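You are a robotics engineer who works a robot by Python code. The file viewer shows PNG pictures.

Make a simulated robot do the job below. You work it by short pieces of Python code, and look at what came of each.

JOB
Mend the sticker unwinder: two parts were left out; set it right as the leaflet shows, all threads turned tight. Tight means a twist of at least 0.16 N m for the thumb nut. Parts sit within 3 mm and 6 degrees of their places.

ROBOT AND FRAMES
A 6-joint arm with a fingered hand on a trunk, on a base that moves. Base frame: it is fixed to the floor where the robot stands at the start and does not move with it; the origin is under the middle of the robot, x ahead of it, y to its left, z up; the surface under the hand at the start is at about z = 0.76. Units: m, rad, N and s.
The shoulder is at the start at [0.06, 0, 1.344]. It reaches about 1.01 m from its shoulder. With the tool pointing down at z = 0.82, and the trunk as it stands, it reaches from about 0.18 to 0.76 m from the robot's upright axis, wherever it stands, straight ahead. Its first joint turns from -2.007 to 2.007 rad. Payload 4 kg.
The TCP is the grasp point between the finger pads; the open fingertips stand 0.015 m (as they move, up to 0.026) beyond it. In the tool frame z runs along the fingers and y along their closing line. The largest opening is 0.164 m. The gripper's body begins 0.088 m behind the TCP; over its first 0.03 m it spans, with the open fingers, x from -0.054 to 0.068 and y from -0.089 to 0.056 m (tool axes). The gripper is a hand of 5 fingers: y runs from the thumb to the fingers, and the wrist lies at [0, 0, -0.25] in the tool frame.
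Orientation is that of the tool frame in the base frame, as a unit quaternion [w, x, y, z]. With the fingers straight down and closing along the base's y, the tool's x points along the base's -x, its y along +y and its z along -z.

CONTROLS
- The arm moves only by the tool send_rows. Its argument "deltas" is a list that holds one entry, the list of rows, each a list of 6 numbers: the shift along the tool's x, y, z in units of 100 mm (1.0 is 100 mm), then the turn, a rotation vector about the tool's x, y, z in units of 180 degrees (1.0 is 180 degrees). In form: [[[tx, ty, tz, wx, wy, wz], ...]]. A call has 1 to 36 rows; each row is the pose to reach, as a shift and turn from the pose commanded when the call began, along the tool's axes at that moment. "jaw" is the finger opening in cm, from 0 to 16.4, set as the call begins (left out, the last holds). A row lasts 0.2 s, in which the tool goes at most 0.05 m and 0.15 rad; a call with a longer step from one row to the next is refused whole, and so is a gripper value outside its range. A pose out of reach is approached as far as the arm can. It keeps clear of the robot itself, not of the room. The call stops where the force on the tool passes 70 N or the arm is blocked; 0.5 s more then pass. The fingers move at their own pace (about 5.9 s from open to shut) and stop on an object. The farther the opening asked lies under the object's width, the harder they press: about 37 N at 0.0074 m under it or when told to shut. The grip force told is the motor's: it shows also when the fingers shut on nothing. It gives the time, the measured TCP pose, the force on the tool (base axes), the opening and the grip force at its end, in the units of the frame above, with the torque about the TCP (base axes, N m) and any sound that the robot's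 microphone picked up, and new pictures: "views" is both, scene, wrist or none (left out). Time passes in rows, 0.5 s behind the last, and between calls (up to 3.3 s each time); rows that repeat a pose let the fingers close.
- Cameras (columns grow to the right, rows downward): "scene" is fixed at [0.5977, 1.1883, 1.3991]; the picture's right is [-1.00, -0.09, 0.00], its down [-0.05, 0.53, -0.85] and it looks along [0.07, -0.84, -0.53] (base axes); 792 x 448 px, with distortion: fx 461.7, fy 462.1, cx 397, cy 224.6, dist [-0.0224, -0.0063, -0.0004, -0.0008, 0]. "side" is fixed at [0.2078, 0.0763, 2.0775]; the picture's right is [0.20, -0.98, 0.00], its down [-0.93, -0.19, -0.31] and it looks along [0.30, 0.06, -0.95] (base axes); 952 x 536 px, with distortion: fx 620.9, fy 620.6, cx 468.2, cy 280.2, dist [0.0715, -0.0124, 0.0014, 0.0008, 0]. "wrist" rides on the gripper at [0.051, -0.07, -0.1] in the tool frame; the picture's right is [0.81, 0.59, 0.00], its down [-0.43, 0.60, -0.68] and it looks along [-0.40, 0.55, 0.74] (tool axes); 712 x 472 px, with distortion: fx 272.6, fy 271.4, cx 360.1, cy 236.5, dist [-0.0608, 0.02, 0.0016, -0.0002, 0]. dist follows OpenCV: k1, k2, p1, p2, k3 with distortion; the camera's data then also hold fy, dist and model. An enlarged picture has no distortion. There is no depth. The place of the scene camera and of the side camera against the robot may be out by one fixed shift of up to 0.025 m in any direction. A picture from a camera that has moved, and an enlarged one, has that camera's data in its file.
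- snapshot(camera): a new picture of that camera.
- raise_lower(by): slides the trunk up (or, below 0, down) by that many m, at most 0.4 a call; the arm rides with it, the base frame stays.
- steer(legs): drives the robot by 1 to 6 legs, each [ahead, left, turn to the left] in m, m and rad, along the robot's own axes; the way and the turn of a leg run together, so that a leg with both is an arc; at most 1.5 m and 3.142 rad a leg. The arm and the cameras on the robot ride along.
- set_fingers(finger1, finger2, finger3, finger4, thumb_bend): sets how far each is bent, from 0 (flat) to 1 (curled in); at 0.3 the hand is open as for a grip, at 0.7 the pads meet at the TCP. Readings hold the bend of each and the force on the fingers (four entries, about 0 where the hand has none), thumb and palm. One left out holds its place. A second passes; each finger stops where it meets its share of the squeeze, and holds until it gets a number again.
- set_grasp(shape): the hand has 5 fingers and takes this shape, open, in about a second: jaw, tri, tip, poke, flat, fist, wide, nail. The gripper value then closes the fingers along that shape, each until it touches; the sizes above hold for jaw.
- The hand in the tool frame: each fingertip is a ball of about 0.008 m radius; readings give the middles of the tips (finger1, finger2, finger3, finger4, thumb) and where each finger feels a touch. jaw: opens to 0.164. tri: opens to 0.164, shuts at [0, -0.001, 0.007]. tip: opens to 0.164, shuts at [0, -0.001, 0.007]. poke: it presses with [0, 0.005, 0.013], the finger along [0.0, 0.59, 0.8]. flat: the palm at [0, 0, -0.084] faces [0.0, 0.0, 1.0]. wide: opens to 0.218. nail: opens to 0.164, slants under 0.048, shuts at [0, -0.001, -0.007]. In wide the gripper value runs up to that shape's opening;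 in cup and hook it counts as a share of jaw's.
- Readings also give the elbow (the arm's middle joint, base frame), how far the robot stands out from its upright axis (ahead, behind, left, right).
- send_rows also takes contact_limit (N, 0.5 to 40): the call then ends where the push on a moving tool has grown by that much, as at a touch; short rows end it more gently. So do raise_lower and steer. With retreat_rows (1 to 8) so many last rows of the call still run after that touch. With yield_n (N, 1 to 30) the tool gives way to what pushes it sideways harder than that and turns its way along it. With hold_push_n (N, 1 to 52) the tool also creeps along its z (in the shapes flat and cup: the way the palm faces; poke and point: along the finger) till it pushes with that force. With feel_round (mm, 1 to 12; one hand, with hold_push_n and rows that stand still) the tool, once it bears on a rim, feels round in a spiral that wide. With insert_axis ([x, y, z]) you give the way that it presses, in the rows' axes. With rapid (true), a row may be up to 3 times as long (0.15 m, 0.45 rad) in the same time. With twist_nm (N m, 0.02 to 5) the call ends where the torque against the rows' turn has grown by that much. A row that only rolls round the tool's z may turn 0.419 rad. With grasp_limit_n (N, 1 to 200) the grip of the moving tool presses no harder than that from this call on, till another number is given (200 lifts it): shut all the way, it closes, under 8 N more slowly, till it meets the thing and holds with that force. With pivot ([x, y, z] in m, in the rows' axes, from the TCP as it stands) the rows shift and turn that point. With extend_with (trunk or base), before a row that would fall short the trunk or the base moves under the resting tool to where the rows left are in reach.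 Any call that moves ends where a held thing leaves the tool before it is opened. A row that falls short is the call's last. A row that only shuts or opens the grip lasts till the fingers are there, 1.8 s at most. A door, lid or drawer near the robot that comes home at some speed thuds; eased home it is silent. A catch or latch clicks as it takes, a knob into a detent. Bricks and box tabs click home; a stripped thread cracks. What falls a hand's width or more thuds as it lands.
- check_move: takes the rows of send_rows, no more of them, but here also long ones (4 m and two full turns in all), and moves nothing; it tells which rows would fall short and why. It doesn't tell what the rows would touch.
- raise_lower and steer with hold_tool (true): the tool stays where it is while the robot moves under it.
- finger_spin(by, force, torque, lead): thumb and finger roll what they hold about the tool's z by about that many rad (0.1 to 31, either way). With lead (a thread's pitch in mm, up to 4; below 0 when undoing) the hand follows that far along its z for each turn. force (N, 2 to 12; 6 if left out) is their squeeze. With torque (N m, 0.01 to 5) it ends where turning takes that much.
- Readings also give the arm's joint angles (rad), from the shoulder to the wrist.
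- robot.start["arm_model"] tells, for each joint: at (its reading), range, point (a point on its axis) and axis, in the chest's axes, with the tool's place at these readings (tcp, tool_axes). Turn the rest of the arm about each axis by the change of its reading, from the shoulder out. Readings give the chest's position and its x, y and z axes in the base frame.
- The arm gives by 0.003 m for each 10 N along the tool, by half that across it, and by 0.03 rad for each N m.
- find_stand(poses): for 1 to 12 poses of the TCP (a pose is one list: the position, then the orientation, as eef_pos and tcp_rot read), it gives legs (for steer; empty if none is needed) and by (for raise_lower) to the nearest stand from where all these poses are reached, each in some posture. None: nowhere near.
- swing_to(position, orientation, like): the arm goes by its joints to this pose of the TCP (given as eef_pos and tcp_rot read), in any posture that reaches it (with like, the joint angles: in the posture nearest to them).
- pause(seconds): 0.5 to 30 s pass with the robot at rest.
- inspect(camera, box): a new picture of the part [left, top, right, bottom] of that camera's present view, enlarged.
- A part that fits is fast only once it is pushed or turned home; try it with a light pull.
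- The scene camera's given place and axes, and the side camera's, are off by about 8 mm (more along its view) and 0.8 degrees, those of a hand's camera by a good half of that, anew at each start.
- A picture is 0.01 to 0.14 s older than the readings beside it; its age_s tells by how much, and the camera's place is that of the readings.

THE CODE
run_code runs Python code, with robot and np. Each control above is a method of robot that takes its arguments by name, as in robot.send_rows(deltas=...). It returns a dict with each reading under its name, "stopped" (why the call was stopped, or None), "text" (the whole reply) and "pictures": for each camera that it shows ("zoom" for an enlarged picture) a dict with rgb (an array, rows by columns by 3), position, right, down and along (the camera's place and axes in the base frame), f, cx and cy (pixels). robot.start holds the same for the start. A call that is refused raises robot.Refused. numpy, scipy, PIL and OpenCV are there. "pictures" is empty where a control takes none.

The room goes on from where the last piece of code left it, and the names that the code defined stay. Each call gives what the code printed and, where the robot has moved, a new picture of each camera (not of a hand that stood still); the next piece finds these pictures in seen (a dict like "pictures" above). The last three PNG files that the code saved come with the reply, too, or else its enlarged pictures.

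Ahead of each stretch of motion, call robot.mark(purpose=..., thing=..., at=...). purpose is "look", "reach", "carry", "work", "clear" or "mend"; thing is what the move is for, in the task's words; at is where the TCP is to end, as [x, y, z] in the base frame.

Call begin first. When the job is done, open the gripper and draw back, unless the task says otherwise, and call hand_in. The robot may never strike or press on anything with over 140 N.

Request:
begin()

```text
The code runs in /workdir/runs/start0.
time_s: 0.0
eef_pos: [0.4956, -0.113, 1.1009]
tcp_rot: [-0.001, 0.0, 1.0, 0.0]
ft_force: [0.1, 0.1, 0.6]
wrist_torque: [0.0, 0.01, 0.0]
width: 0.1641
gripper_force: 0.1
shape: jaw
bend: [0.3, 0.3, 0.3, 0.3, 0.3]
finger forces: [0.0, 0.0, 0.0, 0.1, 0.0, 0.0]
fingertips: [[0.0853, -0.0285, 0.007], [0.0534, 0.073, 0.0069], [-0.0533, 0.0733, 0.0069], [-0.085, -0.0286, 0.0076], [0.0005, -0.0903, 0.0064]]
joint angles: [0.255, 0.407, 0.0, 2.094, 0.0, 0.639, -1.824]
elbow: [0.2283, -0.0448, 1.6536]
trunk travel left (down, up): [-0.872, 0.118]
robot x, y, heading: [0.0015, -0.0042, -0.003]
stands out: [0.592, 0.308, 0.308, 0.308]
chest position: [0.0016, 0.0011, 1.3443]
chest axes: [[1.0, 0.0, -0.0013], [0.0, 1.0, -0.0004], [0.0013, 0.0004, 1.0]]
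at 0 s; pictures: scene, wrist, side
```

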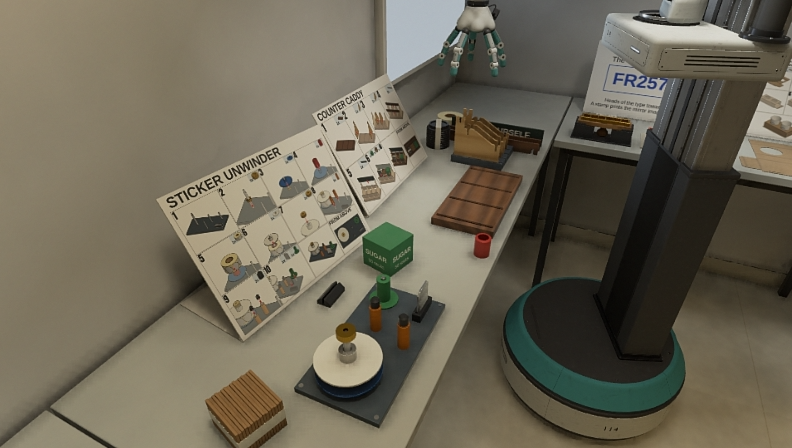

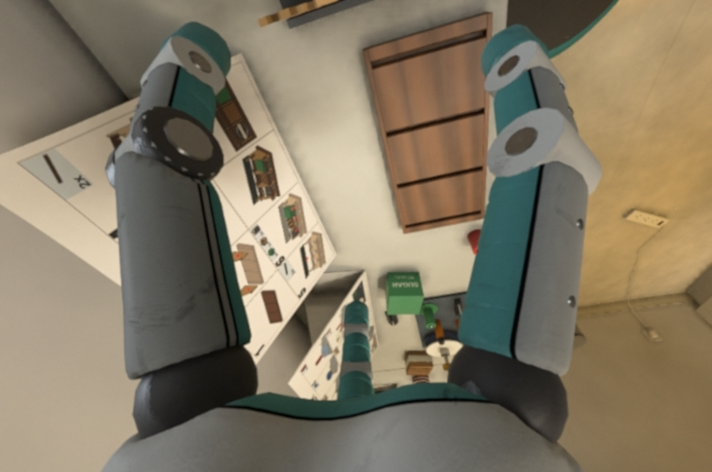

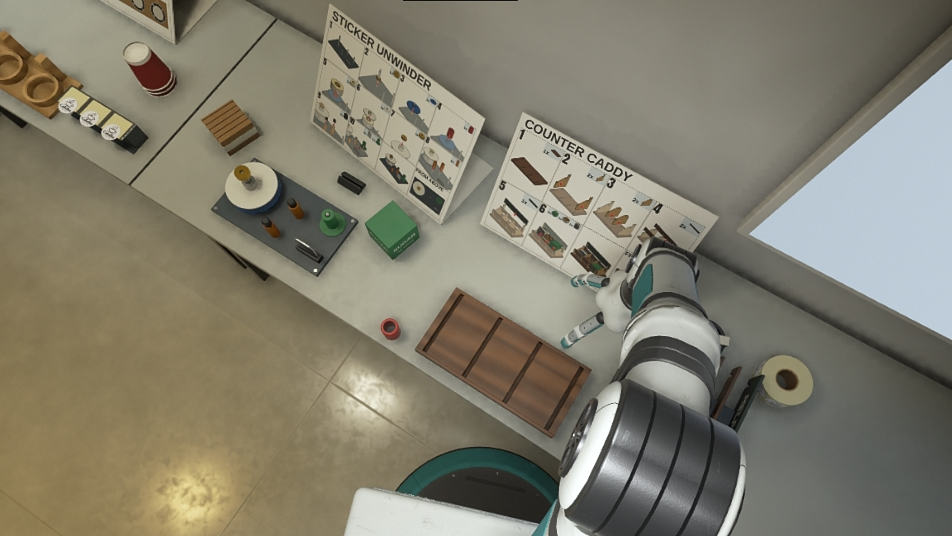

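```python
from PIL import Image
def save(p,name):
    Image.fromarray(p['rgb']).save(name)
def insp(cam,box,name):
    r=robot.inspect(camera=cam,box=box)
    p=r['pictures']['zoom']; save(p,name); print(name,p['rgb'].shape,p['f'],p['cx'],p['cy']); return p
z1=insp('scene',[150,115,380,345],'a.png')
z2=insp('side',[300,0,500,230],'b.png')
z3=insp('scene',[285,260,455,430],'c.png')
print(robot.start.keys()); print(robot.start['arm_model'])
```

```text
a.png (447, 792, 3) 891.2 652.5 212.7
b.png (537, 952, 3) 1468.8 636.3 655.0
c.png (447, 792, 3) 1206.2 466.6 -92.5
dict_keys(['stopped', 'text', 'time_s', 'eef_pos', 'tcp_rot', 'ft_force', 'wrist_torque', 'width', 'gripper_force', 'shape', 'bend', 'finger forces', 'fingertips', 'joint angles', 'elbow', 'trunk travel left (down, up)', 'robot x, y, heading', 'stands out', 'chest position', 'chest axes', 'pictures', 'arm_model'])
{'at': [0.25395, 0.40701, 0.0, 2.09509, -0.00017, 0.63949, -1.82457], 'range': [[-1.95477, 1.95477], [-0.31416, 2.70526], [0.0, 0.0], [0.03491, 2.56563], [-2.86234, 2.86234], [-1.41372, 1.41372], [-3.00197, 3.00197]], 'point': [[0.0584, -0.0005, -0.0996], [0.0583, -0.0006, 0.0004], [0.0987, -0.0111, 0.0976], [0.2277, -0.0448, 0.3091], [0.3328, -0.072, 0.2287], [0.4918, -0.1131, 0.0083], [0.4919, -0.1131, -0.0617]], 'axis': [[0.0013, 0.0004, -1.0], [0.2513, 0.9679, 0.0007], [0.0, 0.0, 0.0], [0.2513, 0.9679, 0.0007], [0.5787, -0.1496, -0.8017], [0.2512, 0.9679, 0.0007], [0.0013, 0.0003, -1.0]], 'slides': [False, False, False, False, False, False, False], 'tcp': [0.4922, -0.113, -0.2417], 'tool_axes': [[-1.0, 0.0001, -0.0013], [0.0001, 1.0, 0.0003], [0.0013, 0.0003, -1.0]]}
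at 0 s; pictures: a.png, b.png, c.png
```

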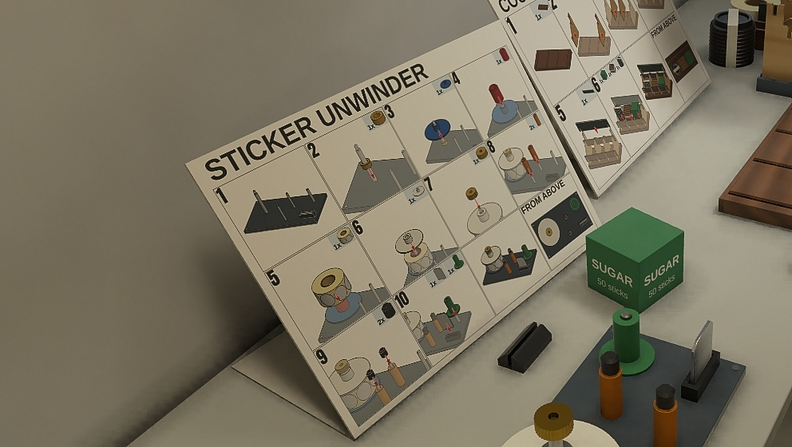

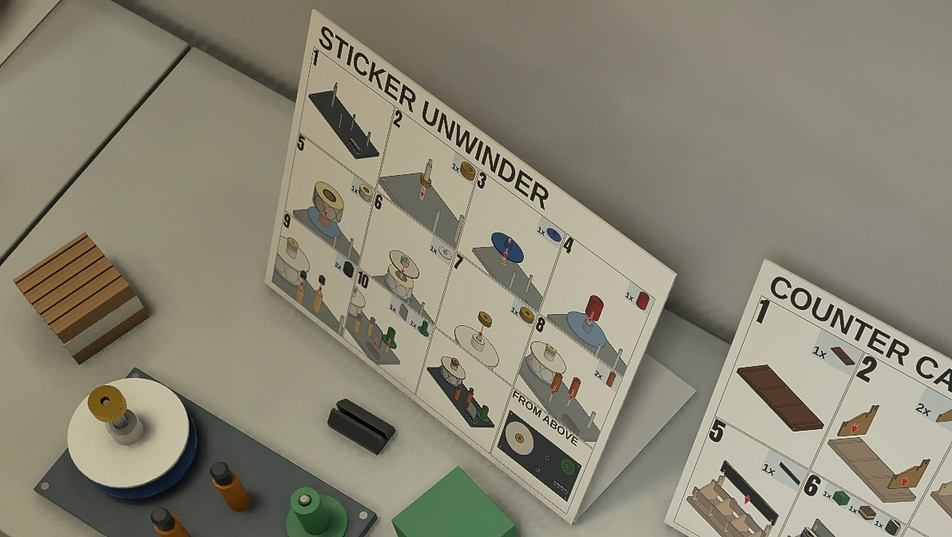

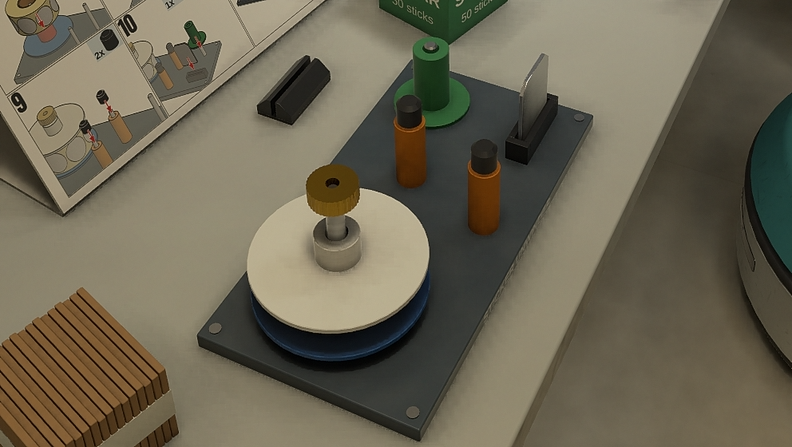

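```python
z1=insp('scene',[215,150,300,215],'a.png')
z2=insp('scene',[270,135,355,200],'b.png')
z3=insp('scene',[195,215,300,295],'c.png')
```

```text
a.png (447, 792, 3) 3164.6 1354.0 512.5
b.png (447, 792, 3) 3168.7 976.6 615.5
c.png (447, 792, 3) 2571.0 1230.8 53.2
at 0 s; pictures: a.png, b.png, c.png
```

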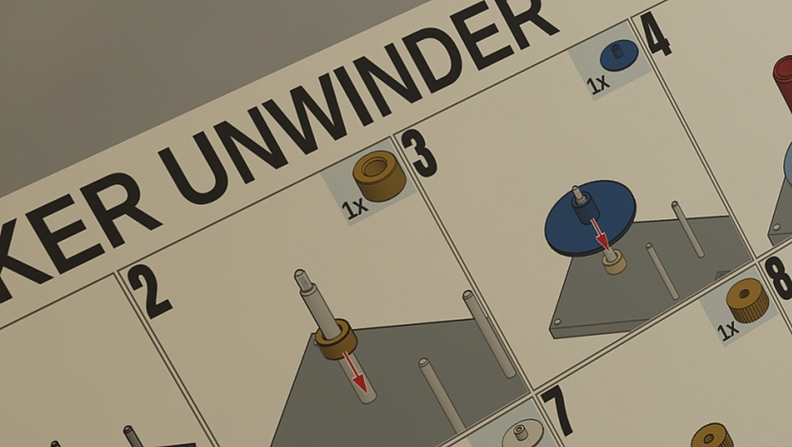

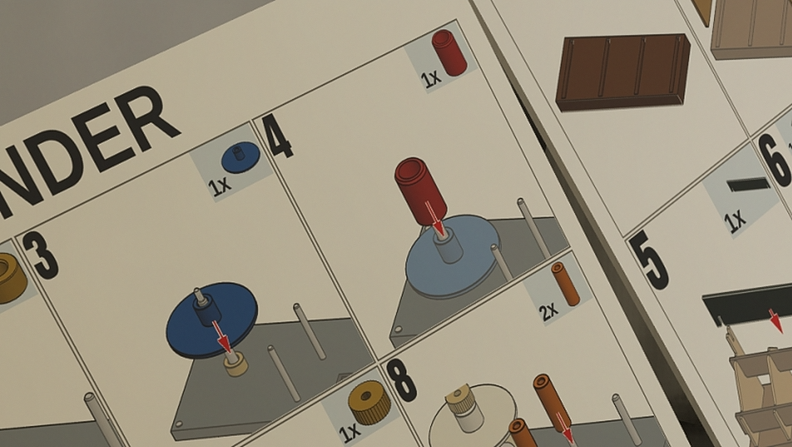

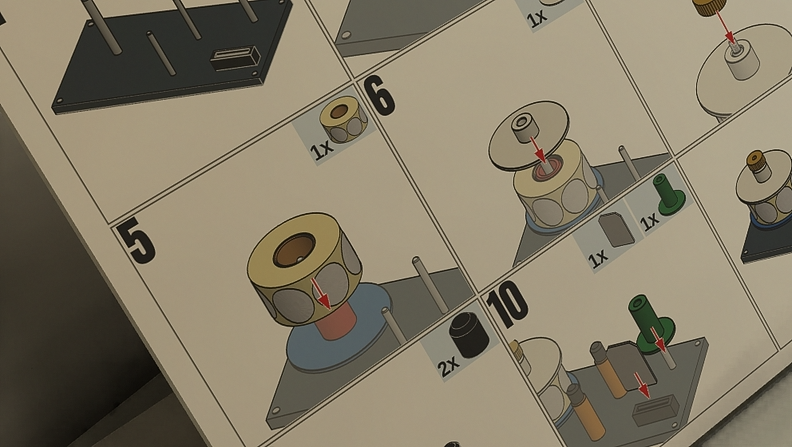

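```python
z1=insp('scene',[275,180,365,240],'a.png')
z2=insp('scene',[295,205,375,270],'b.png')
z3=insp('scene',[220,255,320,335],'c.png')
```

```text
a.png (447, 792, 3) 3441.2 970.4 332.3
b.png (447, 792, 3) 3176.8 822.6 134.4
c.png (447, 792, 3) 2565.8 1103.7 -168.9
at 0 s; pictures: a.png, b.png, c.png
```

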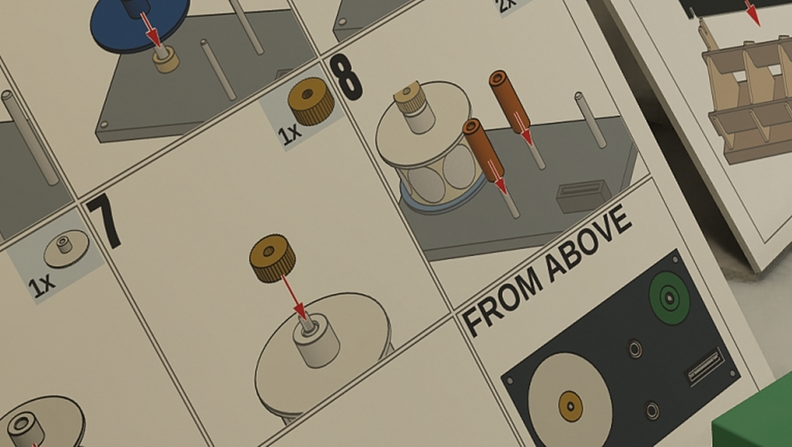

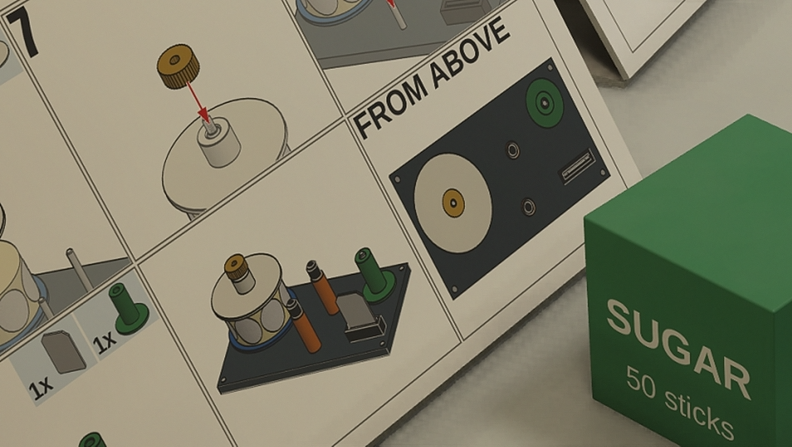

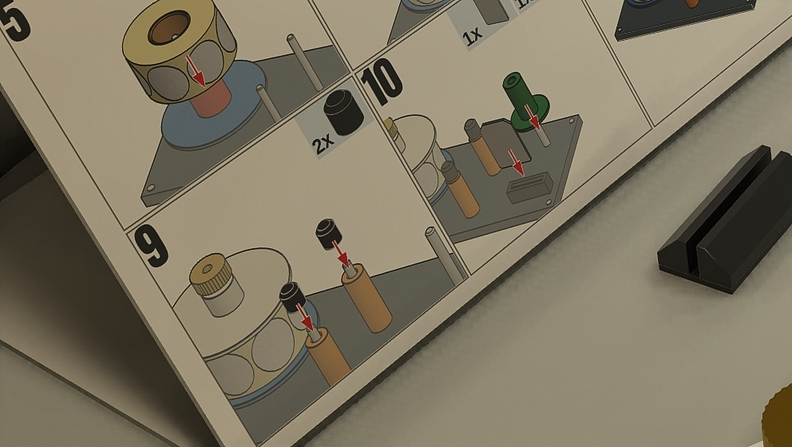

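```python
zs_unw=insp('scene',[300,315,400,405],'a.png')
zd_unw=insp('side',[205,150,305,230],'b.png')
zd_roll=insp('side',[700,320,850,440],'c.png')
```

```text
a.png (447, 792, 3) 2276.2 628.2 -446.0
b.png (537, 952, 3) 4181.8 1898.4 871.8
c.png (537, 952, 3) 2804.2 -880.0 -173.9
at 0 s; pictures: a.png, b.png, c.png
```

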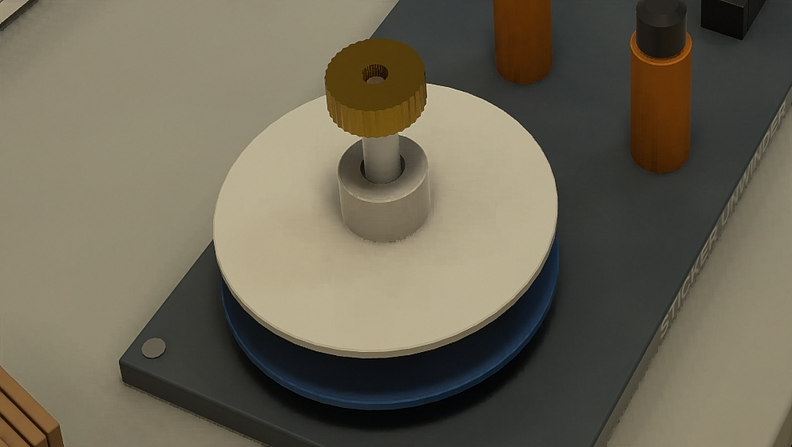

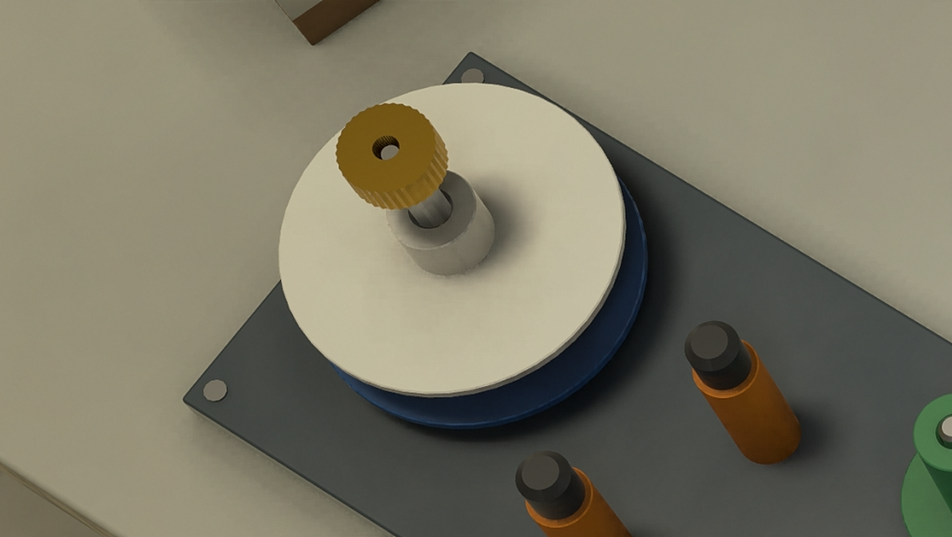

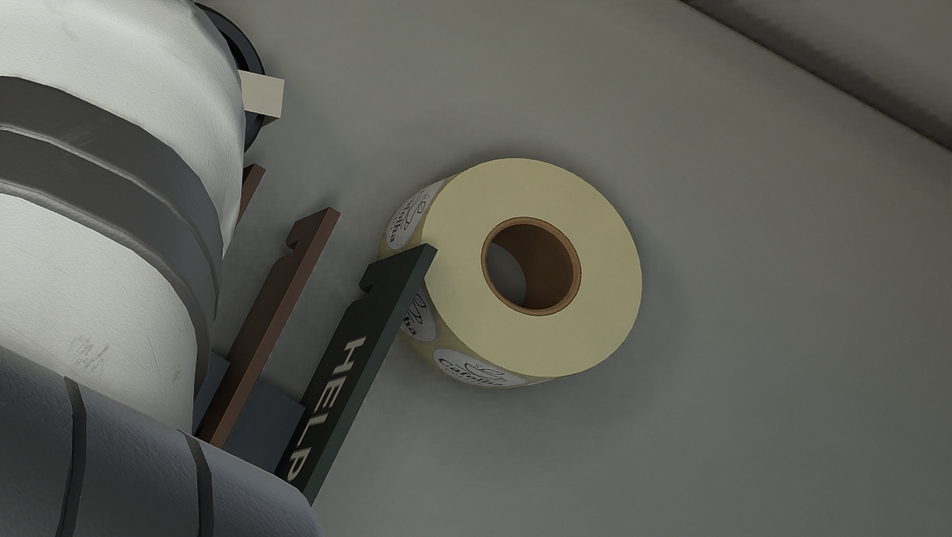

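```python
zs_red=insp('scene',[450,215,520,280],'a.png')
zd_red=insp('side',[345,290,435,365],'b.png')
zs_roll=insp('scene',[410,90,520,175],'c.png')
```

```text
a.png (447, 792, 3) 3172.7 -209.8 65.7
b.png (537, 952, 3) 4448.5 1034.7 -69.7
c.png (447, 792, 3) 2418.2 38.4 706.7
at 0 s; pictures: a.png, b.png, c.png
```

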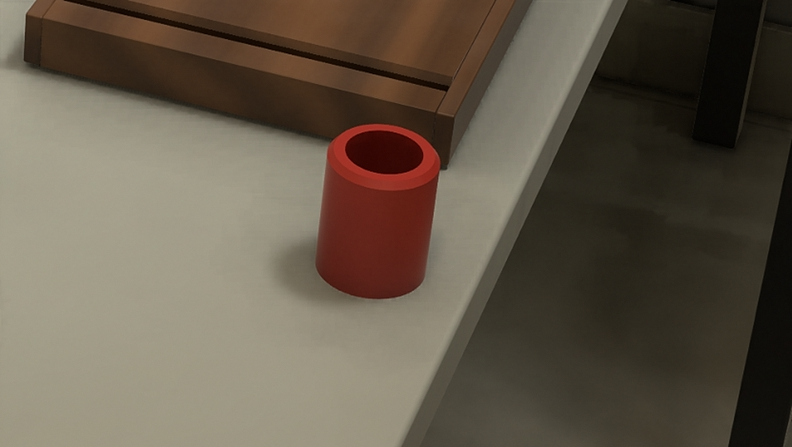

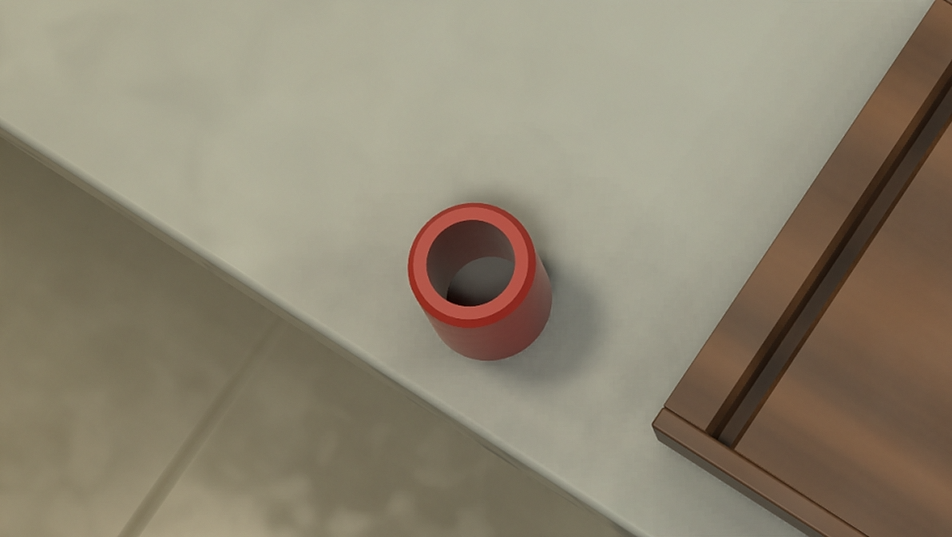

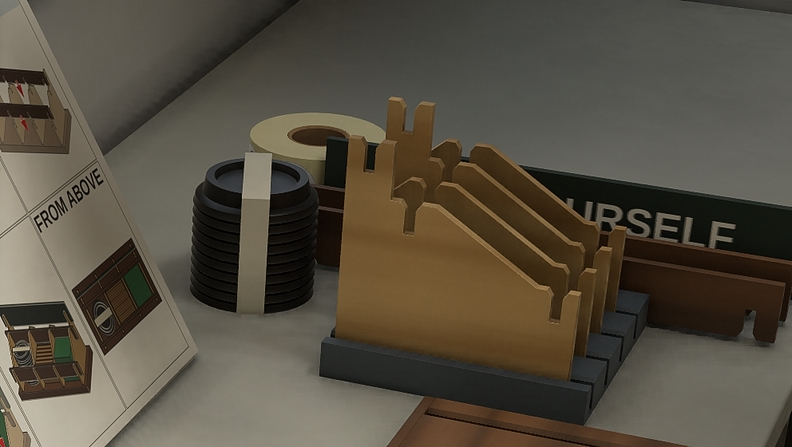

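```python
import cv2
from scipy.spatial.transform import Rotation as Rot
from scipy.optimize import least_squares
np.set_printoptions(precision=4,suppress=True,linewidth=150)
S=robot.start['pictures']
for k in S: print(k,{a:b for a,b in S[k].items() if a!='rgb'})
print({a:b for a,b in zs_unw.items() if a!='rgb'})
def camR(p): return np.array([p['right'],p['down'],p['along']],float).T
def ray(p,u,v):
    fx=p['f']; fy=p.get('fy',fx) or fx
    if p.get('dist') is not None:
        K=np.array([[fx,0,p['cx']],[0,fy,p['cy']],[0,0,1]])
        x,y=cv2.undistortPointsIter(np.array([[[u,v]]],float),K,np.array(p['dist'],float),None,None,(3,50,1e-9))[0,0]
    else: x,y=(u-p['cx'])/fx,(v-p['cy'])/fy
    d=camR(p)@np.array([x,y,1.]); return np.array(p['position'],float),d/np.linalg.norm(d)
def proj(p,X):
    X=np.atleast_2d(np.array(X,float)); c=(X-np.array(p['position']))@np.linalg.inv(camR(p)).T
    fx=p['f']; fy=p.get('fy',fx) or fx
    x=c[:,0]/c[:,2]; y=c[:,1]/c[:,2]
    if p.get('dist') is not None:
        k1,k2,p1,p2,k3=p['dist']; r2=x*x+y*y; rad=1+k1*r2+k2*r2**2+k3*r2**3
        x,y=x*rad+2*p1*x*y+p2*(r2+2*x*x), y*rad+p1*(r2+2*y*y)+2*p2*x*y
    return np.c_[fx*x+p['cx'],fy*y+p['cy']]
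def onz(p,u,v,z):
    o,d=ray(p,u,v); return o+d*(z-o[2])/d[2]
def tri(*obs):
    A=np.zeros((3,3));b=np.zeros(3);rs=[]
    for p,u,v in obs:
        o,d=ray(p,u,v);M=np.eye(3)-np.outer(d,d);A+=M;b+=M@o;rs.append((M,o))
    X=np.linalg.solve(A,b); return X,[round(float(np.linalg.norm(M@(X-o))),4) for M,o in rs]
print('nut top',tri((zs_unw,375,73),(zd_unw,386,148)))
print('screw',tri((zs_unw,153,348),(zd_unw,472,77)))
print('red top',tri((zs_red,384,152),(zd_red,471,262)))
print('roll top',tri((zs_roll,319,135),(zd_roll,531,266)))
```

```text
scene {'position': array([0.5977, 1.1883, 1.3991]), 'right': array([-0.9961, -0.0879,  0.    ]), 'down': array([-0.0467,  0.5296, -0.847 ]), 'along': array([ 0.0745, -0.8437, -0.5316]), 'f': 461.7, 'cx': 397.0, 'cy': 224.6, 'fy': 462.1, 'dist': array([-0.0224, -0.0063, -0.0004, -0.0008,  0.    ]), 'model': 'radial', 'age_s': 0.052}
wrist {'position': array([ 0.4451, -0.1818,  1.2011]), 'right': array([-0.8082,  0.5889,  0.0007]), 'down': array([0.4349, 0.596 , 0.6751]), 'along': array([ 0.3972,  0.5459, -0.7377]), 'f': 272.6, 'cx': 360.1, 'cy': 236.5, 'fy': 271.4, 'dist': array([-0.0608,  0.02  ,  0.0016, -0.0002,  0.    ]), 'model': 'radial', 'age_s': 0.049}
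side {'position': array([0.2078, 0.0763, 2.0775]), 'right': array([ 0.2033, -0.9791,  0.    ]), 'down': array([-0.931 , -0.1933, -0.3096]), 'along': array([ 0.3031,  0.0629, -0.9509]), 'f': 620.9, 'cx': 468.2, 'cy': 280.2, 'fy': 620.6, 'dist': array([ 0.0715, -0.0124,  0.0014,  0.0008,  0.    ]), 'model': 'radial', 'age_s': 0.047}
{'position': array([0.5977, 1.1883, 1.3991]), 'right': array([-0.9961, -0.0879,  0.    ]), 'down': array([-0.0467,  0.5296, -0.847 ]), 'along': array([ 0.0745, -0.8437, -0.5316]), 'f': 2276.2, 'cx': 628.2, 'cy': -446.0, 'age_s': 0.052}
nut top (array([0.7256, 0.6769, 0.8808]), [0.003, 0.003])
screw (array([0.8011, 0.7069, 0.7795]), [0.0039, 0.0039])
red top (array([0.4779, 0.2996, 0.816 ]), [0.0008, 0.0008])
roll top (array([ 0.5396, -0.5022,  0.8247]), [0.0066, 0.0066])
at 0 s; pictures: none, as the robot has not moved
```

```python
def q2R(q): return Rot.from_quat([q[1],q[2],q[3],q[0]]).as_matrix()
def R2q(R):
    q=Rot.from_matrix(R).as_quat(); return [q[3],q[0],q[1],q[2]]
def tips(r): return np.array(r['eef_pos'])+np.array(r['fingertips'])@q2R(r['tcp_rot']).T
def draw(p,pts,name,col=(255,0,0),rad=3):
    im=p['rgb'].copy()
    for u,v in proj(p,pts): cv2.circle(im,(int(round(u*16)),int(round(v*16))),rad*16,col,1,cv2.LINE_AA,4)
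    Image.fromarray(im).save(name)
r0=robot.start
h0s=insp('scene',[425,0,520,90],'a.png'); draw(h0s,tips(r0),'a.png')
h0d=insp('side',[545,255,655,360],'b.png'); draw(h0d,tips(r0),'b.png')
w0=insp('wrist',[370,210,510,400],'c.png')
print(tips(r0))
```

```text
a.png (447, 792, 3) 2259.7 23.5 1106.2
b.png (537, 952, 3) 3179.1 -195.0 129.0
c.png (475, 712, 3) 658.5 157.0 65.8
[[ 0.4103 -0.1415  1.0941]
 [ 0.4422 -0.04    1.0941]
 [ 0.5489 -0.0397  1.0939]
 [ 0.5806 -0.1416  1.0931]
 [ 0.4951 -0.2033  1.0945]]
at 0 s; pictures: a.png, b.png, c.png
```

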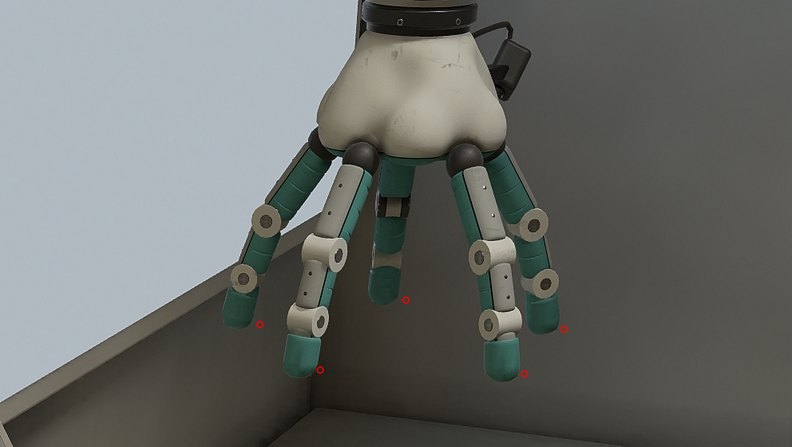

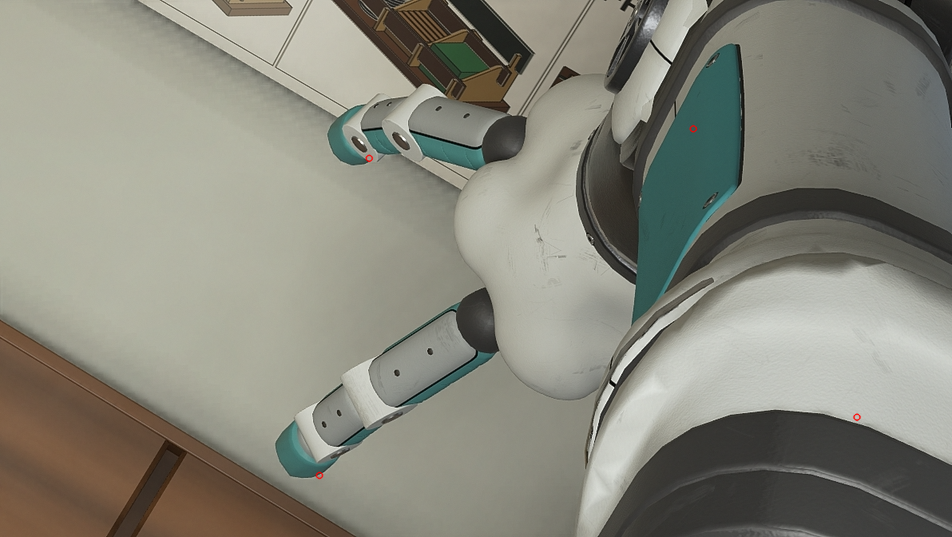

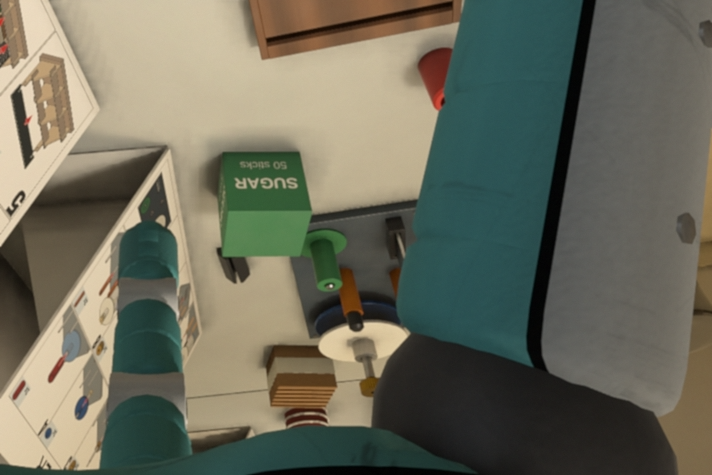

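```python
A_s=insp('scene',[340,215,460,355],'a.png')
A_d=insp('side',[255,190,425,285],'b.png')
B_s=insp('scene',[285,345,415,430],'c.png')
```

```text
a.png (447, 792, 3) 1472.5 386.1 30.4
b.png (537, 952, 3) 3509.2 1196.0 509.5
c.png (447, 792, 3) 2401.8 641.5 -627.2
at 0 s; pictures: a.png, b.png, c.png
```

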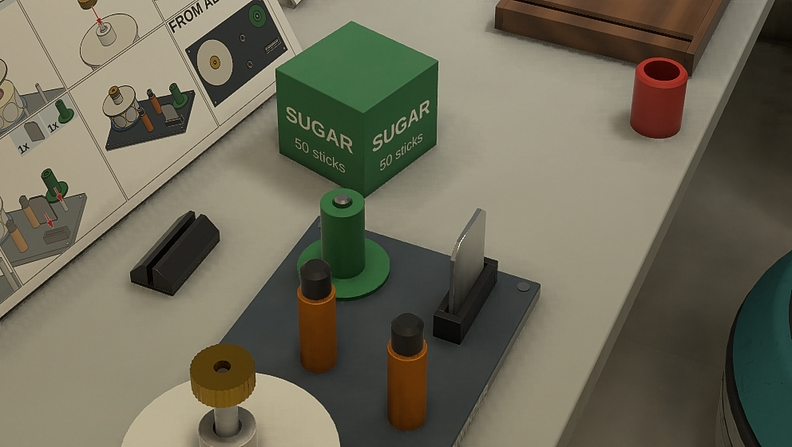

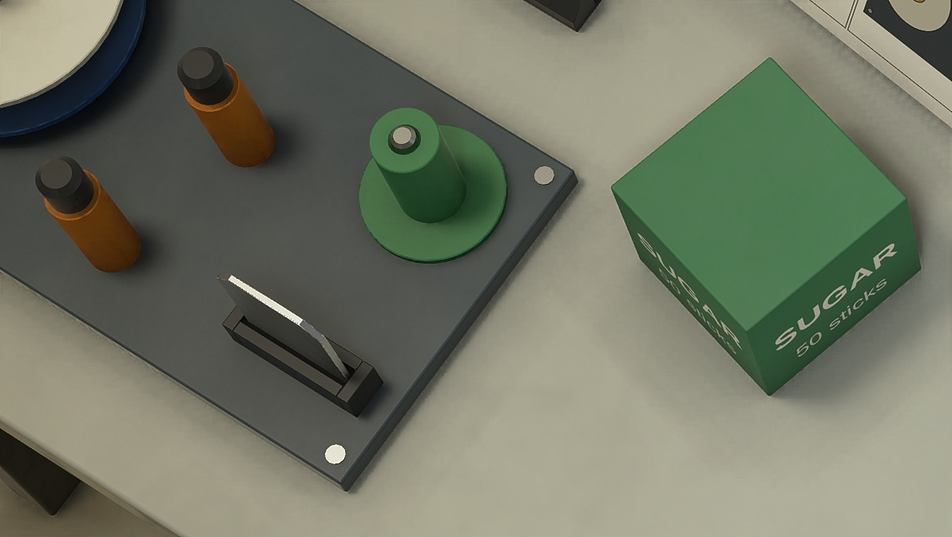

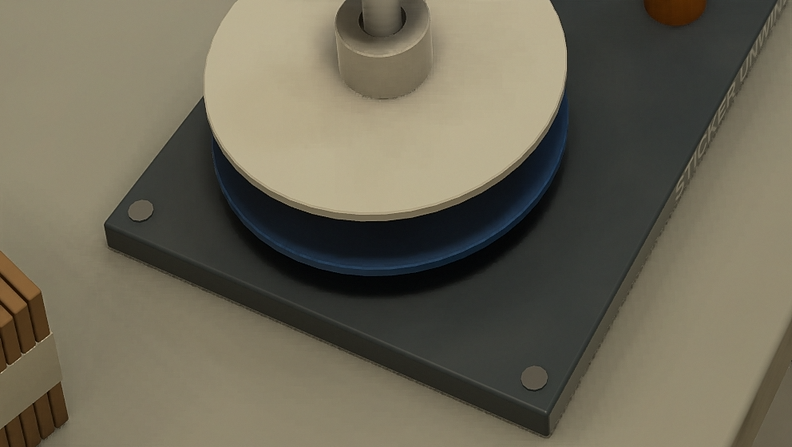

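```python
C_s=insp('scene',[420,155,535,240],'a.png')
C_d=insp('side',[405,280,600,445],'b.png')
C_w=insp('wrist',[340,0,520,330],'c.png')
```

```text
a.png (447, 792, 3) 2422.9 -27.6 365.8
b.png (537, 952, 3) 2031.0 364.4 0.7
c.png (475, 712, 3) 374.0 255.0 342.9
at 0 s; pictures: a.png, b.png, c.png
```

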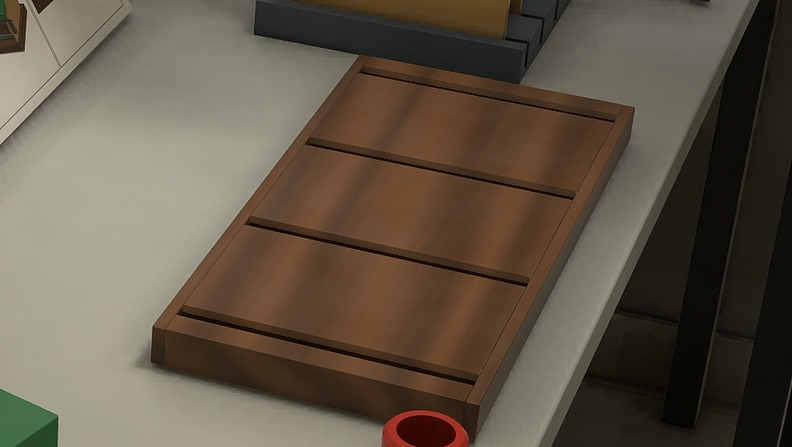

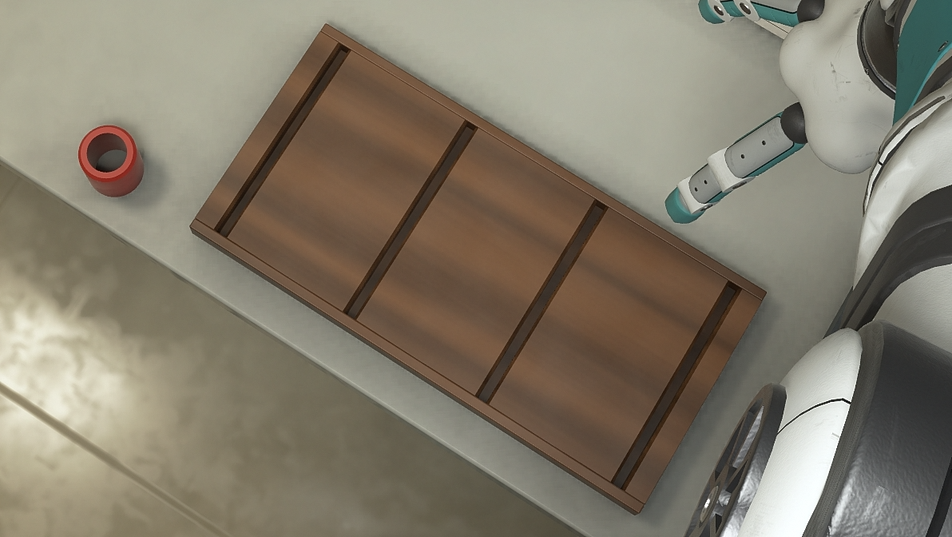

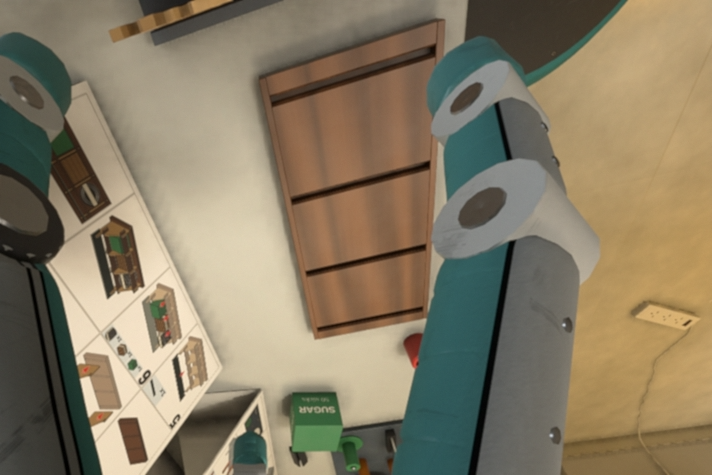

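```python
OBS=[] # (cam, pic, name, u, v, sigma_px)
KNOWN={}
def ob(cam,p,name,u,v,s=1.5): OBS.append((cam,{k:v_ for k,v_ in p.items() if k!='rgb'},name,u,v,s))
T0=tips(r0)
for i,(u,v) in enumerate([(543,319),(502,365),(300,362),(238,314),(383,291)]):
    KNOWN[f't0_{i}']=T0[i]; ob('scene',h0s,f't0_{i}',u,v,3)
ob('side',h0d,'t0_1',301,451,5); ob('side',h0d,'t0_2',352,138,5)
ob('scene',zs_unw,'nut',375,73); ob('side',zd_unw,'nut',386,148,2)
ob('scene',zs_unw,'s1',153.5,347.5); ob('side',zd_unw,'s1',472,78,2)
ob('scene',B_s,'s2',534,377); ob('side',zd_unw,'s2',215,390,2)
ob('scene',A_s,'s3',523.5,286.5,1); ob('side',A_d,'s3',335,454)
ob('scene',A_s,'pin',342,199,1); ob('side',A_d,'pin',402,136); ob('wrist',w0,'pin',330,286,2)
ob('scene',A_s,'cap1',315,265,1.5); ob('side',A_d,'cap1',200,64,2); ob('wrist',w0,'cap1',356,325,3)
ob('scene',A_s,'cap2',407,320,1.5); ob('side',A_d,'cap2',57,174,2)
ob('scene',zs_red,'red',384,152,2); ob('side',zd_red,'red',471,262,2)
ob('scene',zs_roll,'roll',319,135,3); ob('side',zd_roll,'roll',531,266,2)
for n,a,b,c in [('sg1',(275,69),(770,57),(222,255)),('sg2',(352,21),(906,198),(227,210)),('sg3',(439,60),(748,332),(311,210)),('sg4',(363,113),(611,188),(302,255))]:
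    ob('scene',A_s,n,*a,1); ob('side',A_d,n,*b,2); ob('wrist',w0,n,*c,2)
ob('scene',C_s,'tr1',153,325); ob('side',C_d,'tr1',326,23); ob('wrist',C_w,'tr1',314,338,1.2)
ob('scene',C_s,'tr2',478,404); ob('side',C_d,'tr2',190,226)
ob('scene',C_s,'tr3',634,108); ob('side',C_d,'tr3',639,511,2); ob('wrist',C_w,'tr3',445,19,1.2)
ob('side',C_d,'tr4',767,292); ob('wrist',C_w,'tr4',259,77,1.2)
LEVEL=[['s1','s2','s3'],['sg1','sg2','sg3','sg4'],['tr1','tr2','tr3','tr4'],['cap1','cap2']]
CAL={'scene':np.zeros(6),'side':np.zeros(6),'wrist':np.zeros(6)}
def fix(cam,p,c=None):
    c=CAL[cam] if c is None else c
    R=camR(p); q=dict(p)
    q['position']=np.array(p['position'])+(R@c[:3] if cam=='wrist' else c[:3])
    R2=R@Rot.from_rotvec(c[3:]).as_matrix(); q['right'],q['down'],q['along']=R2.T
    return q
PTS={}
EXTRA=[]
def bundle(verbose=True):
    names=sorted({o[2] for o in OBS}-set(KNOWN))
    x0=[np.zeros(21)]
    for n in names:
        os_=[(fix(o[0],o[1]),o[3],o[4]) for o in OBS if o[2]==n]
        x0.append(tri(*os_)[0])
    x0=np.concatenate(x0)
    def un(x):
        cal={'scene':x[0:6]+np.r_[x[18:21],0,0,0],'side':x[6:12]+np.r_[x[18:21],0,0,0],'wrist':x[12:18]}
        P=dict(KNOWN); P.update({n:x[21+3*i:24+3*i] for i,n in enumerate(names)}); return cal,P
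    def res(x):
        cal,P=un(x); r=[]
        for cam,p,n,u,v,s in OBS: r+=list((proj(fix(cam,p,cal[cam]),P[n])[0]-[u,v])/s)
        for g in LEVEL:
            z=np.array([P[n][2] for n in g]); r+=list((z-z.mean())/0.0003)
        for e in EXTRA: r+=list(np.atleast_1d(e(P)))
        r+=list(x[:21]/np.r_[[.007]*3,[.009]*3,[.007]*3,[.009]*3,[.003]*3,[.005]*3,[.012]*3])
        return np.array(r)
    s=least_squares(res,x0,loss='soft_l1',x_scale=0.01); cal,P=un(s.x); CAL.update(cal); PTS.update(P)
    cov=np.linalg.inv(s.jac.T@s.jac); sd=np.sqrt(np.diag(cov))
    if verbose:
        print(cal,'cost',s.cost)
        for i,n in enumerate(names): print(n,P[n],sd[21+3*i:24+3*i])
        for i,o in enumerate(OBS):
            e=s.fun[2*i:2*i+2]
            if np.abs(e).max()>1.8: print('  res',o[0],o[2],e*o[5])
bundle()
```

```text
{'scene': array([ 0.0045, -0.0033,  0.0085, -0.0097,  0.0099,  0.0088]), 'side': array([-0.0007, -0.0047,  0.0015, -0.0055,  0.0007,  0.0007]), 'wrist': array([-0.0001,  0.0005, -0.0028, -0.0054,  0.0058, -0.0042])} cost 7.200965240024519
cap1 [0.6908 0.5615 0.8473] [0.0032 0.0038 0.0026]
cap2 [0.636  0.6016 0.8473] [0.0033 0.0039 0.0026]
nut [0.723  0.671  0.8767] [0.0037 0.0043 0.0026]
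pin [0.6836 0.4827 0.8315] [0.0029 0.0034 0.0024]
red [0.4712 0.2941 0.8095] [0.0021 0.0024 0.0024]
roll [ 0.528  -0.5126  0.8138] [0.0025 0.005  0.0041]
s1 [0.7991 0.7012 0.7741] [0.0041 0.0046 0.003 ]
s2 [0.6681 0.7509 0.7741] [0.0039 0.0047 0.003 ]
s3 [0.5694 0.4907 0.7742] [0.0028 0.0034 0.0029]
sg1 [0.7432 0.3506 0.8357] [0.0027 0.0028 0.0022]
sg2 [0.6961 0.2853 0.8358] [0.0023 0.0025 0.0021]
sg3 [0.6308 0.3315 0.8358] [0.0023 0.0026 0.0022]
sg4 [0.6777 0.3974 0.8357] [0.0026 0.003  0.0022]
tr1 [0.5911 0.1761 0.7863] [0.0019 0.0021 0.0023]
tr2 [0.4398 0.2342 0.7862] [0.002  0.0022 0.0023]
tr3 [ 0.3214 -0.0783  0.7863] [0.0018 0.0021 0.0023]
tr4 [ 0.4722 -0.1367  0.7863] [0.0016 0.002  0.0023]
at 0 s; pictures: none, as the robot has not moved
```

```python
def side_r(p,u,v,c):
    # distance of ray from the vertical axis through c, and the height there
    o,d=ray(p,u,v); n=np.cross(d,[0,0,1]); n/=np.linalg.norm(n)
    t=np.dot(np.array(c[:2])-o[:2],d[:2])/np.dot(d[:2],d[:2])
    return round(float(np.dot(o[:2]-np.array(c[:2]),n[:2])),4), round(float(o[2]+t*d[2]),4)
def front_z(p,u,v,c,r,far=False):
    o,d=ray(p,u,v); e=o[:2]-np.array(c[:2]); a=d[:2]@d[:2]; b=2*e@d[:2]; cc=e@e-r*r
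    t=(-b+(1 if far else -1)*np.sqrt(b*b-4*a*cc))/2/a; return round(float(o[2]+t*d[2]),4)
ps=fix('scene',zs_unw); pd=fix('side',zd_unw); c=PTS['nut']
print('nut',side_r(ps,324,76,c),side_r(ps,427,76,c),side_r(pd,336,150,c),side_r(pd,437,143,c))
print('nut z',front_z(ps,377,110,c,.0155),front_z(ps,377,137,c,.0155))
print('shaft',side_r(ps,363,150,c),side_r(ps,398,150,c))
print('hub',side_r(ps,338,170,c),side_r(ps,429,168,c),'hole',side_r(ps,360,168,c),side_r(ps,406,168,c))
print('hub z',front_z(ps,384,203,c,.0143),front_z(ps,386,241,c,.0143))
print('white',side_r(ps,213,235,c),side_r(ps,558,205,c),front_z(ps,386,351,c,.056),front_z(ps,386,358,c,.056))
print('blue',side_r(ps,220,285,c),side_r(ps,560,258,c),front_z(ps,388,403,c,.056),front_z(ps,388,411,c,.056))
ps=fix('scene',zs_red); pd=fix('side',zd_red); c=PTS['red']
print('red',side_r(ps,326,165,c),side_r(ps,440,165,c),'in',side_r(ps,345,151,c),side_r(ps,424,153,c),front_z(ps,371,299,c,.019))
print(onz(pd,408,266,c[2]-.002),onz(pd,535,266,c[2]-.002),onz(pd,426,263,c[2]),onz(pd,515,263,c[2]))
ps=fix('scene',zs_roll); pd=fix('side',zd_roll); c=PTS['roll']
for uv in [(515,158),(642,280),(550,378),(421,255),(487,260),(575,272),(525,222),(537,311)]: print(np.linalg.norm(onz(pd,*uv,c[2])-c).round(4),end=' ')
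print(front_z(pd,378,255,c,.047))
print('sign corner',tri((ps,328,139),(pd,427,243)))
print('brown rail corner',onz(pd,332,208,0.80))
P=fix('side',S['side'])
for n,uv in dict(e1=(133,186),e2=(300,292),e3=(550,452),wall1=(275,20),wall2=(950,388),leafl1=(311,122),leafl2=(441,223),leaf3=(481,224),coast=(232,154),blk=(351,183)).items(): print(n,onz(P,*uv,0.762))
Ps=fix('scene',S['scene'])
print('leaf top',tri((Ps,157,196),(P,330,4)),tri((Ps,318,124),(P,485,118)))
print('leaf2 top',tri((Ps,312,113),(P,523,112)),tri((Ps,385,73),(P,718,216)))
```

```text
nut (-0.016, 0.8784) (0.0164, 0.8733) (-0.0128, 0.8909) (0.0141, 0.8643)
nut z 0.8762 0.8643
shaft (-0.006, 0.8428) (0.0053, 0.8408)
hub (-0.0147, 0.8352) (0.015, 0.8311) hole (-0.0075, 0.8346) (0.0075, 0.832)
hub z 0.8326 0.8145
white (-0.0572, 0.8183) (0.0572, 0.8123) 0.8122 0.8089
blue (-0.0573, 0.7939) (0.0574, 0.786) 0.7869 0.7829
red (-0.0185, 0.8017) (0.0188, 0.8072) in (-0.0128, 0.8081) (0.0131, 0.8111) 0.7622
[0.4667 0.3122 0.8075] [0.4742 0.2758 0.8075] [0.4682 0.3069 0.8095] [0.4735 0.2814 0.8095]
0.0492 0.0494 0.05 0.0492 0.0197 0.0196 0.0198 0.0203 0.7621
sign corner (array([ 0.5246, -0.459 ,  0.8301]), [0.0001, 0.0001])
brown rail corner [ 0.5398 -0.4281  0.8   ]
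e1 [0.6863 0.9554 0.762 ]
e2 [0.5176 0.5136 0.762 ]
e3 [ 0.294  -0.0806  0.762 ]
wall1 [1.1963 0.7736 0.762 ]
wall2 [ 0.5931 -0.8498  0.762 ]
leafl1 [0.934  0.6072 0.762 ]
leafl2 [0.7415 0.2452 0.762 ]
leaf3 [0.7577 0.1549 0.762 ]
coast [0.8124 0.7637 0.762 ]
blk [0.7974 0.4726 0.762 ]
leaf top (array([1.0595, 0.5351, 1.0278]), [0.0012, 0.0012]) (array([0.864, 0.174, 1.027]), [0.0011, 0.0011])
leaf2 top (array([0.8929, 0.1046, 1.0278]), [0.0004, 0.0004]) (array([ 0.7498, -0.2805,  1.0271]), [0.0012, 0.0012])
at 0 s; pictures: none, as the robot has not moved
```

```python
U=insp('scene',[440,130,720,448],'a.png')
U2=insp('side',[180,210,600,536],'b.png')
def Rdown(yaw):  # yaw about base z of the start attitude
    return Rot.from_euler('z',yaw).as_matrix()@np.diag([-1.,1,-1])
q=R2q(Rdown(0))
poses=[[0.723,0.671,0.82]+q,[0.723,0.671,0.97]+q,[0.471,0.294,0.795]+q,[0.528,-0.513,0.79]+q,[0.528,-0.513,0.95]+q]
print(robot.find_stand(poses=poses))
print(robot.find_stand(poses=poses[:3]))
Ps=fix('scene',S['scene'])
for uv in [(594,303),(618,358),(660,358)]:
    print(uv,[onz(Ps,*uv,z) for z in (0.2,0.25,0.3)])
print(proj(Ps,[[0,0,z] for z in (0.1,.2,.25,.3,.76,1.2)]))
```

```text
a.png (447, 792, 3) 636.6 222.8 132.0
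b.png (537, 952, 3) 1033.4 603.3 116.6
{'stopped': None, 'text': 'legs: None\nby: None', 'legs': None, 'by': None, 'pictures': {}}
{'stopped': None, 'text': 'legs: [[0.3, 0.3, 0.0]]\nby: 0.0', 'legs': [[0.3, 0.3, 0.0]], 'by': 0.0, 'pictures': {}}
(594, 303) [array([-0.0514, -0.1904,  0.2   ]), array([-0.0244, -0.1334,  0.25  ]), array([ 0.0027, -0.0765,  0.3   ])]
(618, 358) [array([-0.0564,  0.0811,  0.2   ]), array([-0.0292,  0.1268,  0.25  ]), array([-0.0019,  0.1725,  0.3   ])]
(660, 358) [array([-0.1988,  0.0724,  0.2   ]), array([-0.1656,  0.1184,  0.25  ]), array([-0.1324,  0.1645,  0.3   ])]
[[587.8565 358.7135]
 [594.2686 339.2349]
 [597.6314 328.9873]
 [601.1054 318.3782]
 [639.3188 200.0945]
 [690.2041  37.1702]]
at 0 s; pictures: scene, wrist, side, a.png, b.png
```

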